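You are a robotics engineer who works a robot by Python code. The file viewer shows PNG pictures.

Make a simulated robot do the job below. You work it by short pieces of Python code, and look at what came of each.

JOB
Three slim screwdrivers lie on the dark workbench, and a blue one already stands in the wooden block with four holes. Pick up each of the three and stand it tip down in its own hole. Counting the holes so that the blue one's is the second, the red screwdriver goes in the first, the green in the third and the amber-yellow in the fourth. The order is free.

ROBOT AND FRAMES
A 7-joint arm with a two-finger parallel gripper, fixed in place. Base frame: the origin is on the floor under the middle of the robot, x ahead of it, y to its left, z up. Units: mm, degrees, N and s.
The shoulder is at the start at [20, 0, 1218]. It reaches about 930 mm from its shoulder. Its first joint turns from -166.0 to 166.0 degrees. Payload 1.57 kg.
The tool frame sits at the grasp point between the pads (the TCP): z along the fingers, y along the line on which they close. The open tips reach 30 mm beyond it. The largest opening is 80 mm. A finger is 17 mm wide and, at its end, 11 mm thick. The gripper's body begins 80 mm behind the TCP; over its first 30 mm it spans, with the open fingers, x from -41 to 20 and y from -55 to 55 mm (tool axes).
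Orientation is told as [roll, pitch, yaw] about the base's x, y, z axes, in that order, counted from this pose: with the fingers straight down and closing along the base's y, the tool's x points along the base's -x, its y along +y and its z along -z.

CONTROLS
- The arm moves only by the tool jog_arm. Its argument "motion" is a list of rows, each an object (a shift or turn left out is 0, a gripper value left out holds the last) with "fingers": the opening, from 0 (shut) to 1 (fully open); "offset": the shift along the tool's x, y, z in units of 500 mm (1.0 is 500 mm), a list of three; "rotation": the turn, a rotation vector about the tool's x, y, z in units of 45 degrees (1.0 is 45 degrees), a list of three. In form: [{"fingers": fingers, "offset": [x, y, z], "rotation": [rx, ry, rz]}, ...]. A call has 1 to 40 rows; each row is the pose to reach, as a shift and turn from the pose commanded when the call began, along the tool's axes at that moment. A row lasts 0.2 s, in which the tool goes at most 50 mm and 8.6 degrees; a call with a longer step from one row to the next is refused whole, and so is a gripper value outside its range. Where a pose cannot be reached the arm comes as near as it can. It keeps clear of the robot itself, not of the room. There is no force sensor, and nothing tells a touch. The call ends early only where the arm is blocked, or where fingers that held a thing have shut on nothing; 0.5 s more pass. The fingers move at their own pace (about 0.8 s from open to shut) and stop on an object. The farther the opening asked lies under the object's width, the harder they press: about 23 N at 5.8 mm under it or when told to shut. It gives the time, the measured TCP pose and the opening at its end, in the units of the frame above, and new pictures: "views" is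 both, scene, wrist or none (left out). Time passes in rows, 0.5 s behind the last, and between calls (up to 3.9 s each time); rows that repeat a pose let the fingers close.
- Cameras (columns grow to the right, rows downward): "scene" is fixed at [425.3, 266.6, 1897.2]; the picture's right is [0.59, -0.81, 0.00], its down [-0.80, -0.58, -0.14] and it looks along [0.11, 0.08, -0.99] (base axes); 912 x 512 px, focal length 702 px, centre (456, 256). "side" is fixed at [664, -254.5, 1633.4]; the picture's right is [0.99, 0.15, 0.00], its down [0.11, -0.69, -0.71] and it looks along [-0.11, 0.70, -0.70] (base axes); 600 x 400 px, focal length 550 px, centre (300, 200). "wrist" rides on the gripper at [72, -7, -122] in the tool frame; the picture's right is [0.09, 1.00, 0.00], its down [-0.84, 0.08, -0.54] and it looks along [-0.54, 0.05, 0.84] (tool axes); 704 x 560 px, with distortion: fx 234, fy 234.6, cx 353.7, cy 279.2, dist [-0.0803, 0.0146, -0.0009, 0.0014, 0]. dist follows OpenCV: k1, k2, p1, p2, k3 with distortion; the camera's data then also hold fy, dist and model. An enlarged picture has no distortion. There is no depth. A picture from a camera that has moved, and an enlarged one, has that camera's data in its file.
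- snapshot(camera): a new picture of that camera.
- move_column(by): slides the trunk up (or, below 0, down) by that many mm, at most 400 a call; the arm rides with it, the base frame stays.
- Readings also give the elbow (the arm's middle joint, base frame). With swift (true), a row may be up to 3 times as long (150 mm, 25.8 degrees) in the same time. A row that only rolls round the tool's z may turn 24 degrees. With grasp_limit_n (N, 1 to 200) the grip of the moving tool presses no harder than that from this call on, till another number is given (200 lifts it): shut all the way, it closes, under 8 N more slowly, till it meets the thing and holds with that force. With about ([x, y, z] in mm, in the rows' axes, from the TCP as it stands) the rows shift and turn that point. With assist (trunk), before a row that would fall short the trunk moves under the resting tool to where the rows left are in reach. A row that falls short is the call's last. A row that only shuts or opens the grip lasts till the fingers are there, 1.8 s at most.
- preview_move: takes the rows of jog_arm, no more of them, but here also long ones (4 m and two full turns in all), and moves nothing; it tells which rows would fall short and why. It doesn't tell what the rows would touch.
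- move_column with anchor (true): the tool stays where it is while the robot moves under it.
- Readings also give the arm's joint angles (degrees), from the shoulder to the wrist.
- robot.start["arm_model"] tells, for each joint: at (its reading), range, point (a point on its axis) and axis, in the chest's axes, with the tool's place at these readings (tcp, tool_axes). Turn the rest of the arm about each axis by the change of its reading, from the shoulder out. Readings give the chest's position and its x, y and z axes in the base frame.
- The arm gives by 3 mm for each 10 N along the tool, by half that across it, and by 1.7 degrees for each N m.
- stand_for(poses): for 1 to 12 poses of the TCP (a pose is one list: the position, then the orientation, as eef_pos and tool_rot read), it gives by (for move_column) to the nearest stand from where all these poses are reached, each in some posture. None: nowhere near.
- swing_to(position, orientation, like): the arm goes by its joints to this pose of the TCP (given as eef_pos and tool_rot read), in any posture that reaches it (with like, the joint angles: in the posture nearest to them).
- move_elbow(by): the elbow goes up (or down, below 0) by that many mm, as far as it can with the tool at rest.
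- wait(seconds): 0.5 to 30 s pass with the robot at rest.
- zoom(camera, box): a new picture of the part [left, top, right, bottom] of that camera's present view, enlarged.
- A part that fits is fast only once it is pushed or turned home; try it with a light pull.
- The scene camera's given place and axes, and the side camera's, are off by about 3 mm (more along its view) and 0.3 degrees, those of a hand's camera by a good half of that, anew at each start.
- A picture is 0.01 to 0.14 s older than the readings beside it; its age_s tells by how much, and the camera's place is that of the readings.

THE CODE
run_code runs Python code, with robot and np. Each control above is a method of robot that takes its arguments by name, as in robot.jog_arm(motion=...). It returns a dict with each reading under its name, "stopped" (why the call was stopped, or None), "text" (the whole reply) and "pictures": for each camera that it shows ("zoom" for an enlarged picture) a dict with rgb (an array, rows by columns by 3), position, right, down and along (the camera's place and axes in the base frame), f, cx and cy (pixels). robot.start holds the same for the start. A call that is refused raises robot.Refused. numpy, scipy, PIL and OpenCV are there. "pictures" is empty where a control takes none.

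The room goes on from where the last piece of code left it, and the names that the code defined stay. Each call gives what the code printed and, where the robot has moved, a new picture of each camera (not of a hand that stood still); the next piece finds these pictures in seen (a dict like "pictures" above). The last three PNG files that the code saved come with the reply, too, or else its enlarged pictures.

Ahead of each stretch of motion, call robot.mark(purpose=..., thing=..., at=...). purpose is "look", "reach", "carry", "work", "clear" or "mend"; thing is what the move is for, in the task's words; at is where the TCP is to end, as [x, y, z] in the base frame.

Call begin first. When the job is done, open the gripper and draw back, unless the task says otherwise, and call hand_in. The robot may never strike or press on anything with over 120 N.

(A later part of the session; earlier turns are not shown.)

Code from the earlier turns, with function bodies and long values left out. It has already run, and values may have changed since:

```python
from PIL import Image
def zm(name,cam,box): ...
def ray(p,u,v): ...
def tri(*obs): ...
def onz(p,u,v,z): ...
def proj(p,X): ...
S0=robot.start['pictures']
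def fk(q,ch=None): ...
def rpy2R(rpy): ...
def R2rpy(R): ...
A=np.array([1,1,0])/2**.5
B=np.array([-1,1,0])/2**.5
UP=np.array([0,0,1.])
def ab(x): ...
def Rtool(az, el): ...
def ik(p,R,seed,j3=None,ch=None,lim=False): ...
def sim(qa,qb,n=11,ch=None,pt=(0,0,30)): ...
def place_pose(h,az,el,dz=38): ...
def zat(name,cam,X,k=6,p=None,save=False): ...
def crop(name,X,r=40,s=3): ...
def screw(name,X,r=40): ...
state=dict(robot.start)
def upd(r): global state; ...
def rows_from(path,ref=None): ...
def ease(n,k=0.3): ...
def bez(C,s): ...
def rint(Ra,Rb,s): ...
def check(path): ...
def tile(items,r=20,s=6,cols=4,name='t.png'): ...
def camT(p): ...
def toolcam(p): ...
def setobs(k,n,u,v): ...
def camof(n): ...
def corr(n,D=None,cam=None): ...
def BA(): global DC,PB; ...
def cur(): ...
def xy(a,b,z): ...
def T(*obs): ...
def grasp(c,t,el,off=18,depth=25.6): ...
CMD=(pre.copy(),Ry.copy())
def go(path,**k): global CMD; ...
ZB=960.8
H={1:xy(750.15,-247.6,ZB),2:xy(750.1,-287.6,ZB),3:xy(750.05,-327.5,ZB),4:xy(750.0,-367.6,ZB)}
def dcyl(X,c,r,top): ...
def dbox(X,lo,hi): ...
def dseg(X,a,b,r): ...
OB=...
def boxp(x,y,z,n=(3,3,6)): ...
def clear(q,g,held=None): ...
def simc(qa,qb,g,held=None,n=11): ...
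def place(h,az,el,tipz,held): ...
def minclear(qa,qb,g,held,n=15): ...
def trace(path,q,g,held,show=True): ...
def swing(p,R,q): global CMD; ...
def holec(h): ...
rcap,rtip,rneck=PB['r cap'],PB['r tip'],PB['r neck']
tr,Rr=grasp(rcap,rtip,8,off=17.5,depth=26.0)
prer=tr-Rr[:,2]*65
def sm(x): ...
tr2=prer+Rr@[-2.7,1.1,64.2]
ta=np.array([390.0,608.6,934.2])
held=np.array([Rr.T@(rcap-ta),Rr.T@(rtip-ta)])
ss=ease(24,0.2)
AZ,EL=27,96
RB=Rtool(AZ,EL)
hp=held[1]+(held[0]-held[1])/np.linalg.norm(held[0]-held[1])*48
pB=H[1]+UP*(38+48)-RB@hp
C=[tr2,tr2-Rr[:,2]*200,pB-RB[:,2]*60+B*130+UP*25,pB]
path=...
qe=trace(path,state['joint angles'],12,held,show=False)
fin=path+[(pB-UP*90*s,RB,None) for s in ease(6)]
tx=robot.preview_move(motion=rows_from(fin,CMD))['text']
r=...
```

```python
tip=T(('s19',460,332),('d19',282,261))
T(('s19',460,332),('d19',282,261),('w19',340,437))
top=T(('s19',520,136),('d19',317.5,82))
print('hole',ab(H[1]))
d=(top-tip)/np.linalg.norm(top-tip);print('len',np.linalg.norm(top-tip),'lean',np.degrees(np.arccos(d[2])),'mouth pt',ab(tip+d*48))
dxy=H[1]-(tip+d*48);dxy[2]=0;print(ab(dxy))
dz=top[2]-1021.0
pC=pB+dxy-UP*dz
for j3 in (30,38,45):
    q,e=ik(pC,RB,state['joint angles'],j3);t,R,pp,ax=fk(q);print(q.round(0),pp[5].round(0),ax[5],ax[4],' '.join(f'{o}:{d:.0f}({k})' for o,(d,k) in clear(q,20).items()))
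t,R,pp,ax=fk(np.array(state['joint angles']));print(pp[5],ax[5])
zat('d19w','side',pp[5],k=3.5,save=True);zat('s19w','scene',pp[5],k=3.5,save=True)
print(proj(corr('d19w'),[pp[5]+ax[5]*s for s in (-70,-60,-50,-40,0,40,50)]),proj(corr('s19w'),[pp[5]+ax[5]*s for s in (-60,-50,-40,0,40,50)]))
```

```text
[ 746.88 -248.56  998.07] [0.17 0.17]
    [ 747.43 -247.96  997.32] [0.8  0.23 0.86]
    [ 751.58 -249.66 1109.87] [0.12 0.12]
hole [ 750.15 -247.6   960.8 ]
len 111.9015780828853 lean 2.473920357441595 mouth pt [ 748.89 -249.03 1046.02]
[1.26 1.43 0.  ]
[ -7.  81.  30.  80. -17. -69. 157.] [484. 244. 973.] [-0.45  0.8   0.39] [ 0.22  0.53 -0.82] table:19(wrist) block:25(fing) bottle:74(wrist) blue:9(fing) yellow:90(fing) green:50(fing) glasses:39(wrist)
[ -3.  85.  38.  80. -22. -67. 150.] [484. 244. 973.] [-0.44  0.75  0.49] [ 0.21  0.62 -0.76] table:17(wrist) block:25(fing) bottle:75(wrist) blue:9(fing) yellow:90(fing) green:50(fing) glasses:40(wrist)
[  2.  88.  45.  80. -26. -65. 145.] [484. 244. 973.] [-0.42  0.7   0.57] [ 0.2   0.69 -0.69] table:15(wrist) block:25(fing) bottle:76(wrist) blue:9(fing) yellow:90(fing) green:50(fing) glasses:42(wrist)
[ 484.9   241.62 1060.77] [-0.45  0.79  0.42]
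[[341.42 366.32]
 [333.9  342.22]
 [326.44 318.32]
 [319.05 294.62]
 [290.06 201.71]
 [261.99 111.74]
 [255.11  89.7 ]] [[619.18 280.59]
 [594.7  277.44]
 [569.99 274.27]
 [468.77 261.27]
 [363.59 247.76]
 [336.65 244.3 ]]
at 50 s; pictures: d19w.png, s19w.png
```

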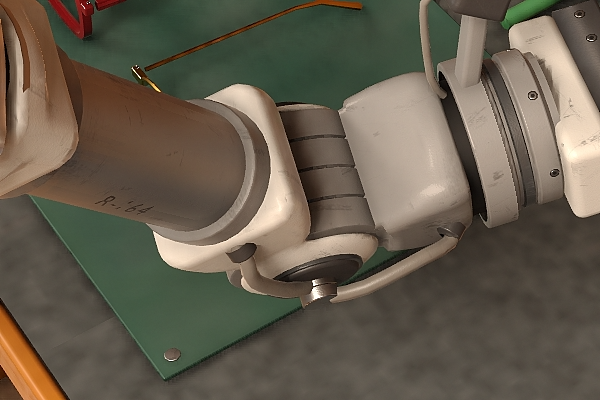

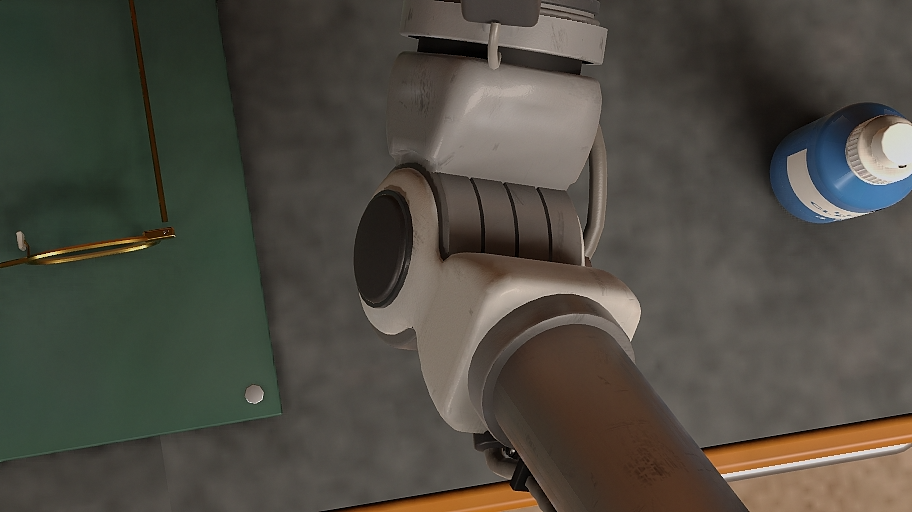

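```python
dz=top[2]-1019.9;dxy=A*1.4+B*1.6
pC=pB+dxy-UP*dz
path=[(pB-UP*dz*s+dxy*min(1,s*2.5),RB,None) for s in ease(11,0.35)]
r=go(path)
zat('d20','side',H[1]+UP*30,k=5,save=True)
zat('s20','scene',H[1]+UP*30,k=6,save=True)
print(proj(corr('d20'),top+pC-pB),proj(corr('s20'),top+pC-pB))
```

```text
t: 52.9
eef_pos: [683.3, 348.2, 994.5]
tool_rot: [177.1, 84.2, 24.0]
grip_width: 11.5
joint angles: [-8.0, 81.5, 29.6, 80.1, -16.3, -69.3, 156.8]
elbow: [371.3, 69.0, 1242.8]
joints allow a turn about the tool's z of: [60.0, -360.0]
trunk travel left (down, up): [-399.0, 81.0]
chest position: [-1.7, -0.6, 1219.0]
chest axes: [[1.0, 0.0, -0.0001], [0.0, 1.0, 0.0001], [0.0001, -0.0001, 1.0]]
cmd [683.42 346.29 995.48] [180.  84.  27.] cam [684.22 347.24 995.08] [176.5   84.14  23.37] stopped None
[[305.35 132.48]] [[481.25 214.61]]
at 53 s; pictures: scene, wrist, side, d20.png, s20.png
```

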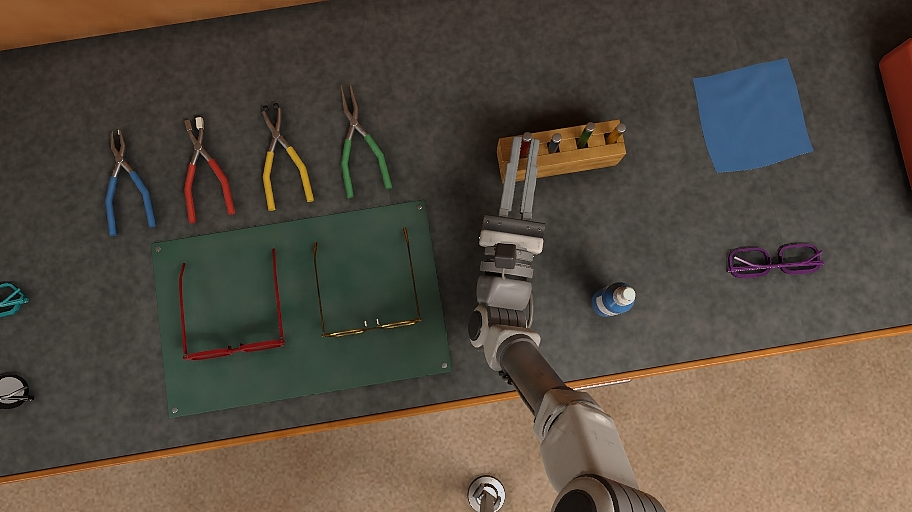

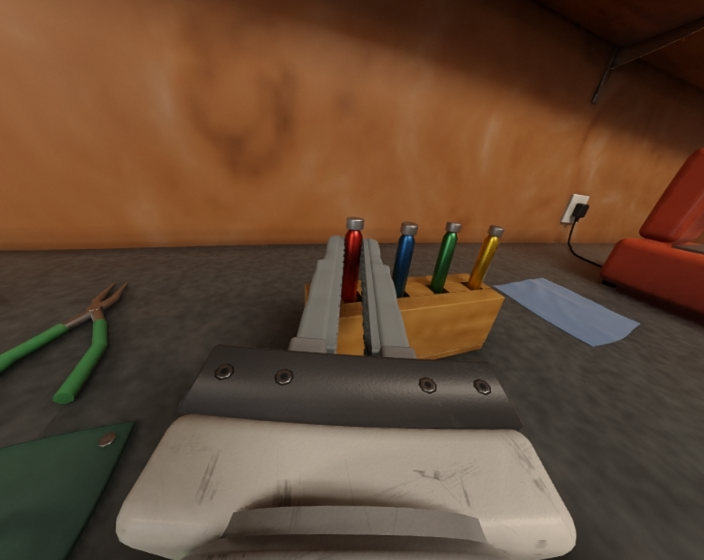

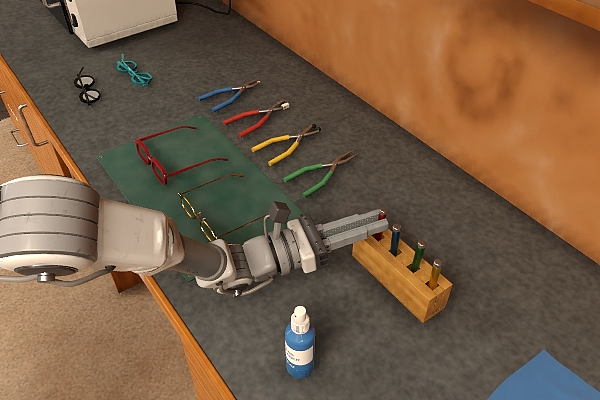

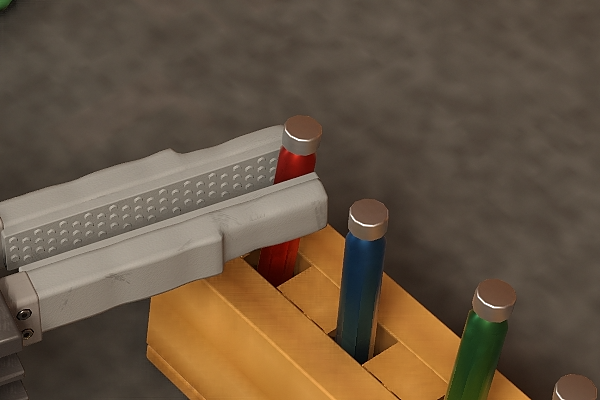

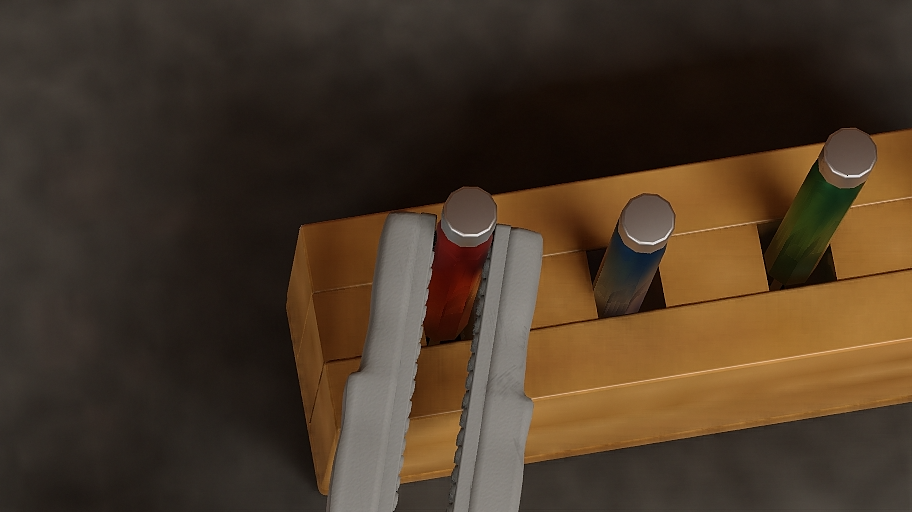

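```python
T(('s20',470,210),('d20',303.5,129))
u=RB[:,2]*[1,1,0];u/=np.linalg.norm(u)
pE=pC-u*110+UP*110
path=[(pC,RB,24)]+[(bez([pC,pC-u*85+UP*20,pE],s),Rtool(AZ,EL-12*np.clip((s-0.1)/0.9,0,1)),24 if s<0.4 else 80) for s in ease(9,0.35)]
check(path);qe=trace(path,state['joint angles'],24,None)
robot.mark(purpose='clear',thing='red screwdriver',at=pE.round(1).tolist())
r=go(path)
zat('d21','side',(H[2]+H[3])/2+UP*10,k=3,save=True)
zm('s21','scene',[485,100,645,200])
a=robot.snapshot(camera='scene')['pictures']['scene']['rgb']
Image.fromarray(np.clip(np.abs(a.astype(int)-S0['scene']['rgb'])*3,0,255).astype(np.uint8)).save('diff.png')
```

```text
[ 754.56 -245.93 1018.82] [0.18 0.18]
rows 10 max step [27.5  2.3]
[ 728. -238.  995.] [ -8.  82.  30.  80. -17. -70. 157.] 0.0 table:17(wrist) block:24(fing) bottle:74(wrist) blue:7(fing) yellow:88(fing) green:48(fing) glasses:39(wrist)
[ 724. -237.  997.] [ -7.  81.  30.  82. -17. -70. 157.] 0.0 table:19(wrist) block:25(fing) bottle:76(wrist) blue:8(fing) yellow:89(fing) green:49(fing) glasses:38(wrist)
[ 711. -233. 1001.] [ -7.  80.  30.  85. -16. -72. 156.] 0.0 table:23(wrist) block:31(fing) bottle:80(body) blue:17(fing) yellow:95(fing) green:56(fing) glasses:37(wrist)
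[ 692. -227. 1009.] [ -5.  76.  30.  92. -15. -74. 155.] 0.0 table:38(wrist) block:42(fing) bottle:79(body) blue:35(fing) yellow:106(fing) green:69(fing) glasses:45(wrist)
[ 671. -220. 1024.] [ -3.  72.  31.  99. -13. -74. 154.] 0.0 table:62(wrist) block:62(fing) bottle:74(fing) blue:54(fing) yellow:102(fing) green:74(fing) glasses:64(wrist)
[ 653. -214. 1043.] [ -2.  67.  32. 106. -10. -74. 153.] 0.0 table:89(wrist) block:85(fing) bottle:76(fing) blue:75(fing) yellow:119(fing) green:93(fing) glasses:88(flange)
[ 638. -209. 1066.] [ -0.  62.  33. 111.  -7. -72. 153.] 0.0 table:129(wrist) block:112(fing) bottle:81(fing) blue:96(fing) yellow:137(fing) green:114(fing) glasses:109(flange)
[ 629. -206. 1087.] [  1.  57.  34. 115.  -5. -69. 153.] 0.0 table:153(body) block:134(fing) bottle:89(fing) blue:113(fing) yellow:152(fing) green:130(fing) glasses:129(body)
[ 625. -205. 1101.] [  1.  54.  35. 117.  -3. -67. 153.] 0.0 table:168(body) block:148(fing) bottle:97(fing) blue:124(fing) yellow:162(fing) green:141(fing) glasses:141(body)
[ 623. -204. 1105.] [  2.  53.  36. 117.  -2. -67. 153.] 0.0 table:174(body) block:152(fing) bottle:100(fing) blue:128(fing) yellow:165(fing) green:144(fing) glasses:146(body)
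t: 55.6
eef_pos: [585.3, 296.6, 1105.8]
tool_rot: [0.9, 84.0, -152.2]
grip_width: 79.8
joint angles: [2.4, 53.7, 36.7, 117.2, -2.0, -66.8, 151.5]
elbow: [325.8, 4.9, 1409.1]
joints allow a turn about the tool's z of: [100.0, -360.0]
trunk travel left (down, up): [-399.0, 81.0]
chest position: [-1.8, -0.5, 1219.4]
chest axes: [[1.0, 0.0, 0.0], [0.0, 1.0, 0.0], [0.0, 0.0, 1.0]]
cmd [ 585.4   296.35 1105.48] [   0.   84. -153.] cam [ 585.15  297.56 1107.45] [   0.72   84.02 -152.57] stopped None
s21 (512, 912, 3) {'position': array([ 425.3,  266.6, 1897.2]), 'right': array([ 0.59, -0.81,  0.  ]), 'down': array([-0.8 , -0.58, -0.14]), 'along': array([ 0.11,  0.08, -0.99]), 'f': 3591.7, 'cx': -102.1, 'cy': 798.7, 'age_s': 0.074}
at 56 s; pictures: scene, wrist, side, d21.png, s21.png, diff.png
```

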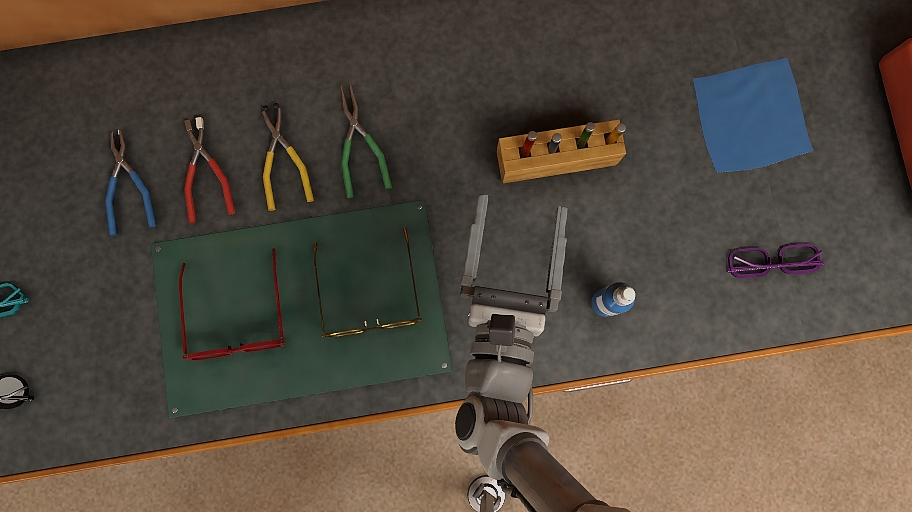

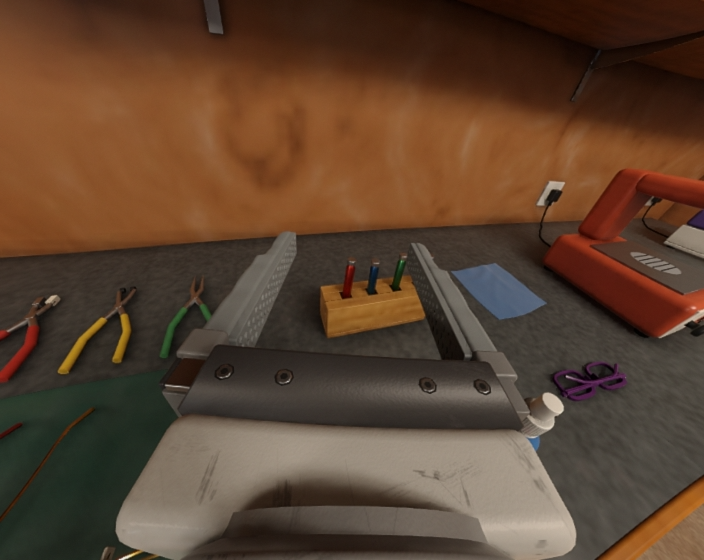

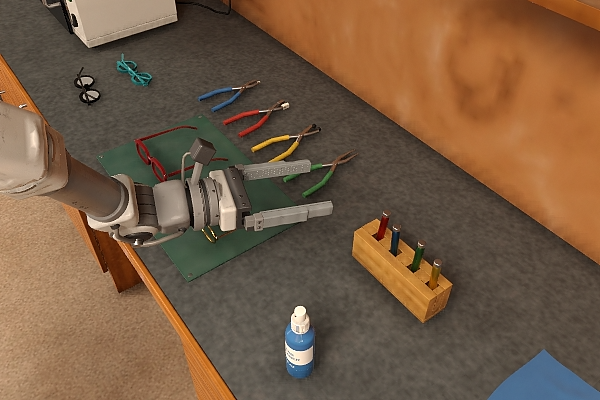

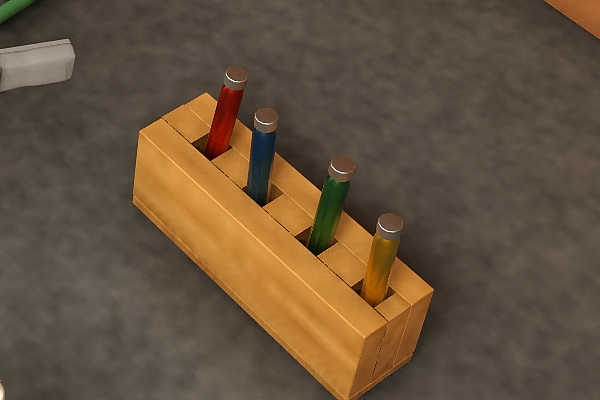

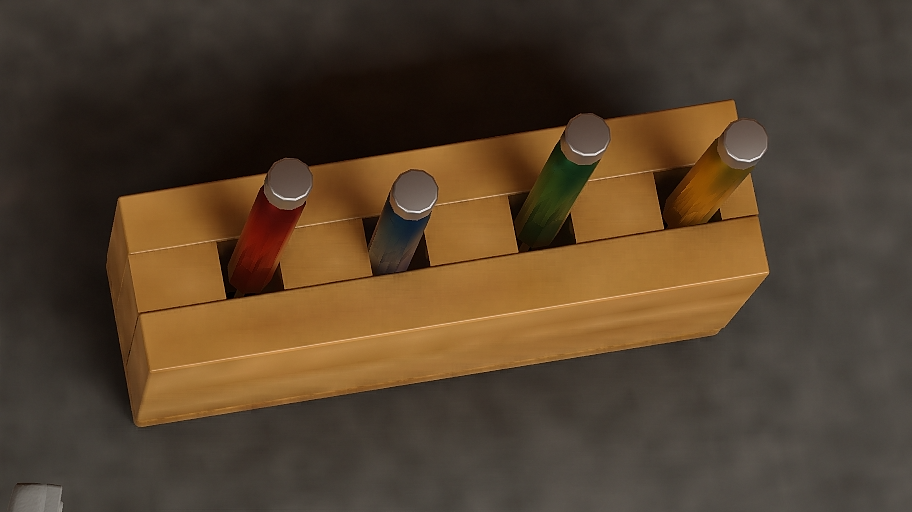

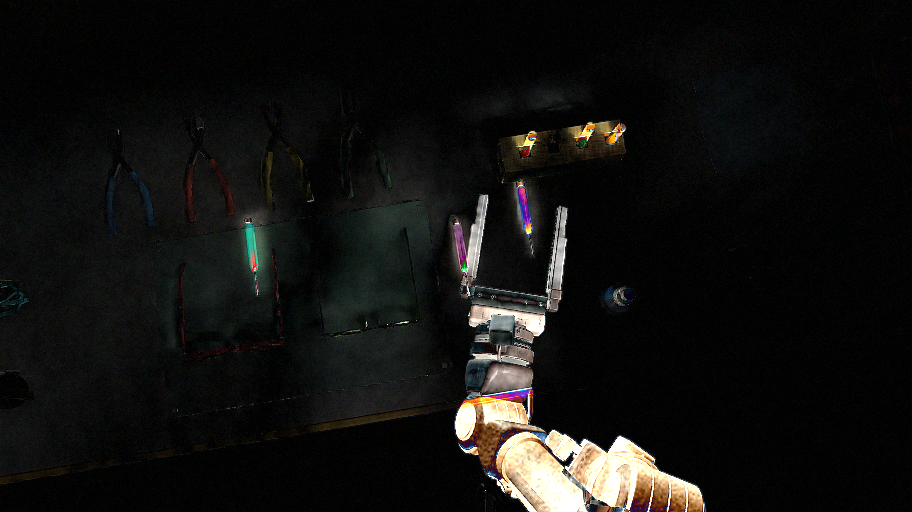

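```python
for n,s,d in (('red',(290,179),(237,75)),('blue',(415,191),(266.5,116.5)),('green',(588,134),(343,165)),('amber',(745,139),(390.5,223))):
    print(n);T(('s21',*s),('d21',*d))
```

```text
red
    [ 754.99 -253.08 1017.66] [0.12 0.12]
blue
    [ 746.57 -283.77 1018.14] [0.1 0.1]
green
    [ 754.04 -329.88 1018.44] [0.11 0.11]
amber
    [ 746.19 -369.05 1018.16] [0.21 0.21]
at 56 s; pictures: none, as the robot has not moved
```

Request:
hand_in()

```text
Handed in.
```

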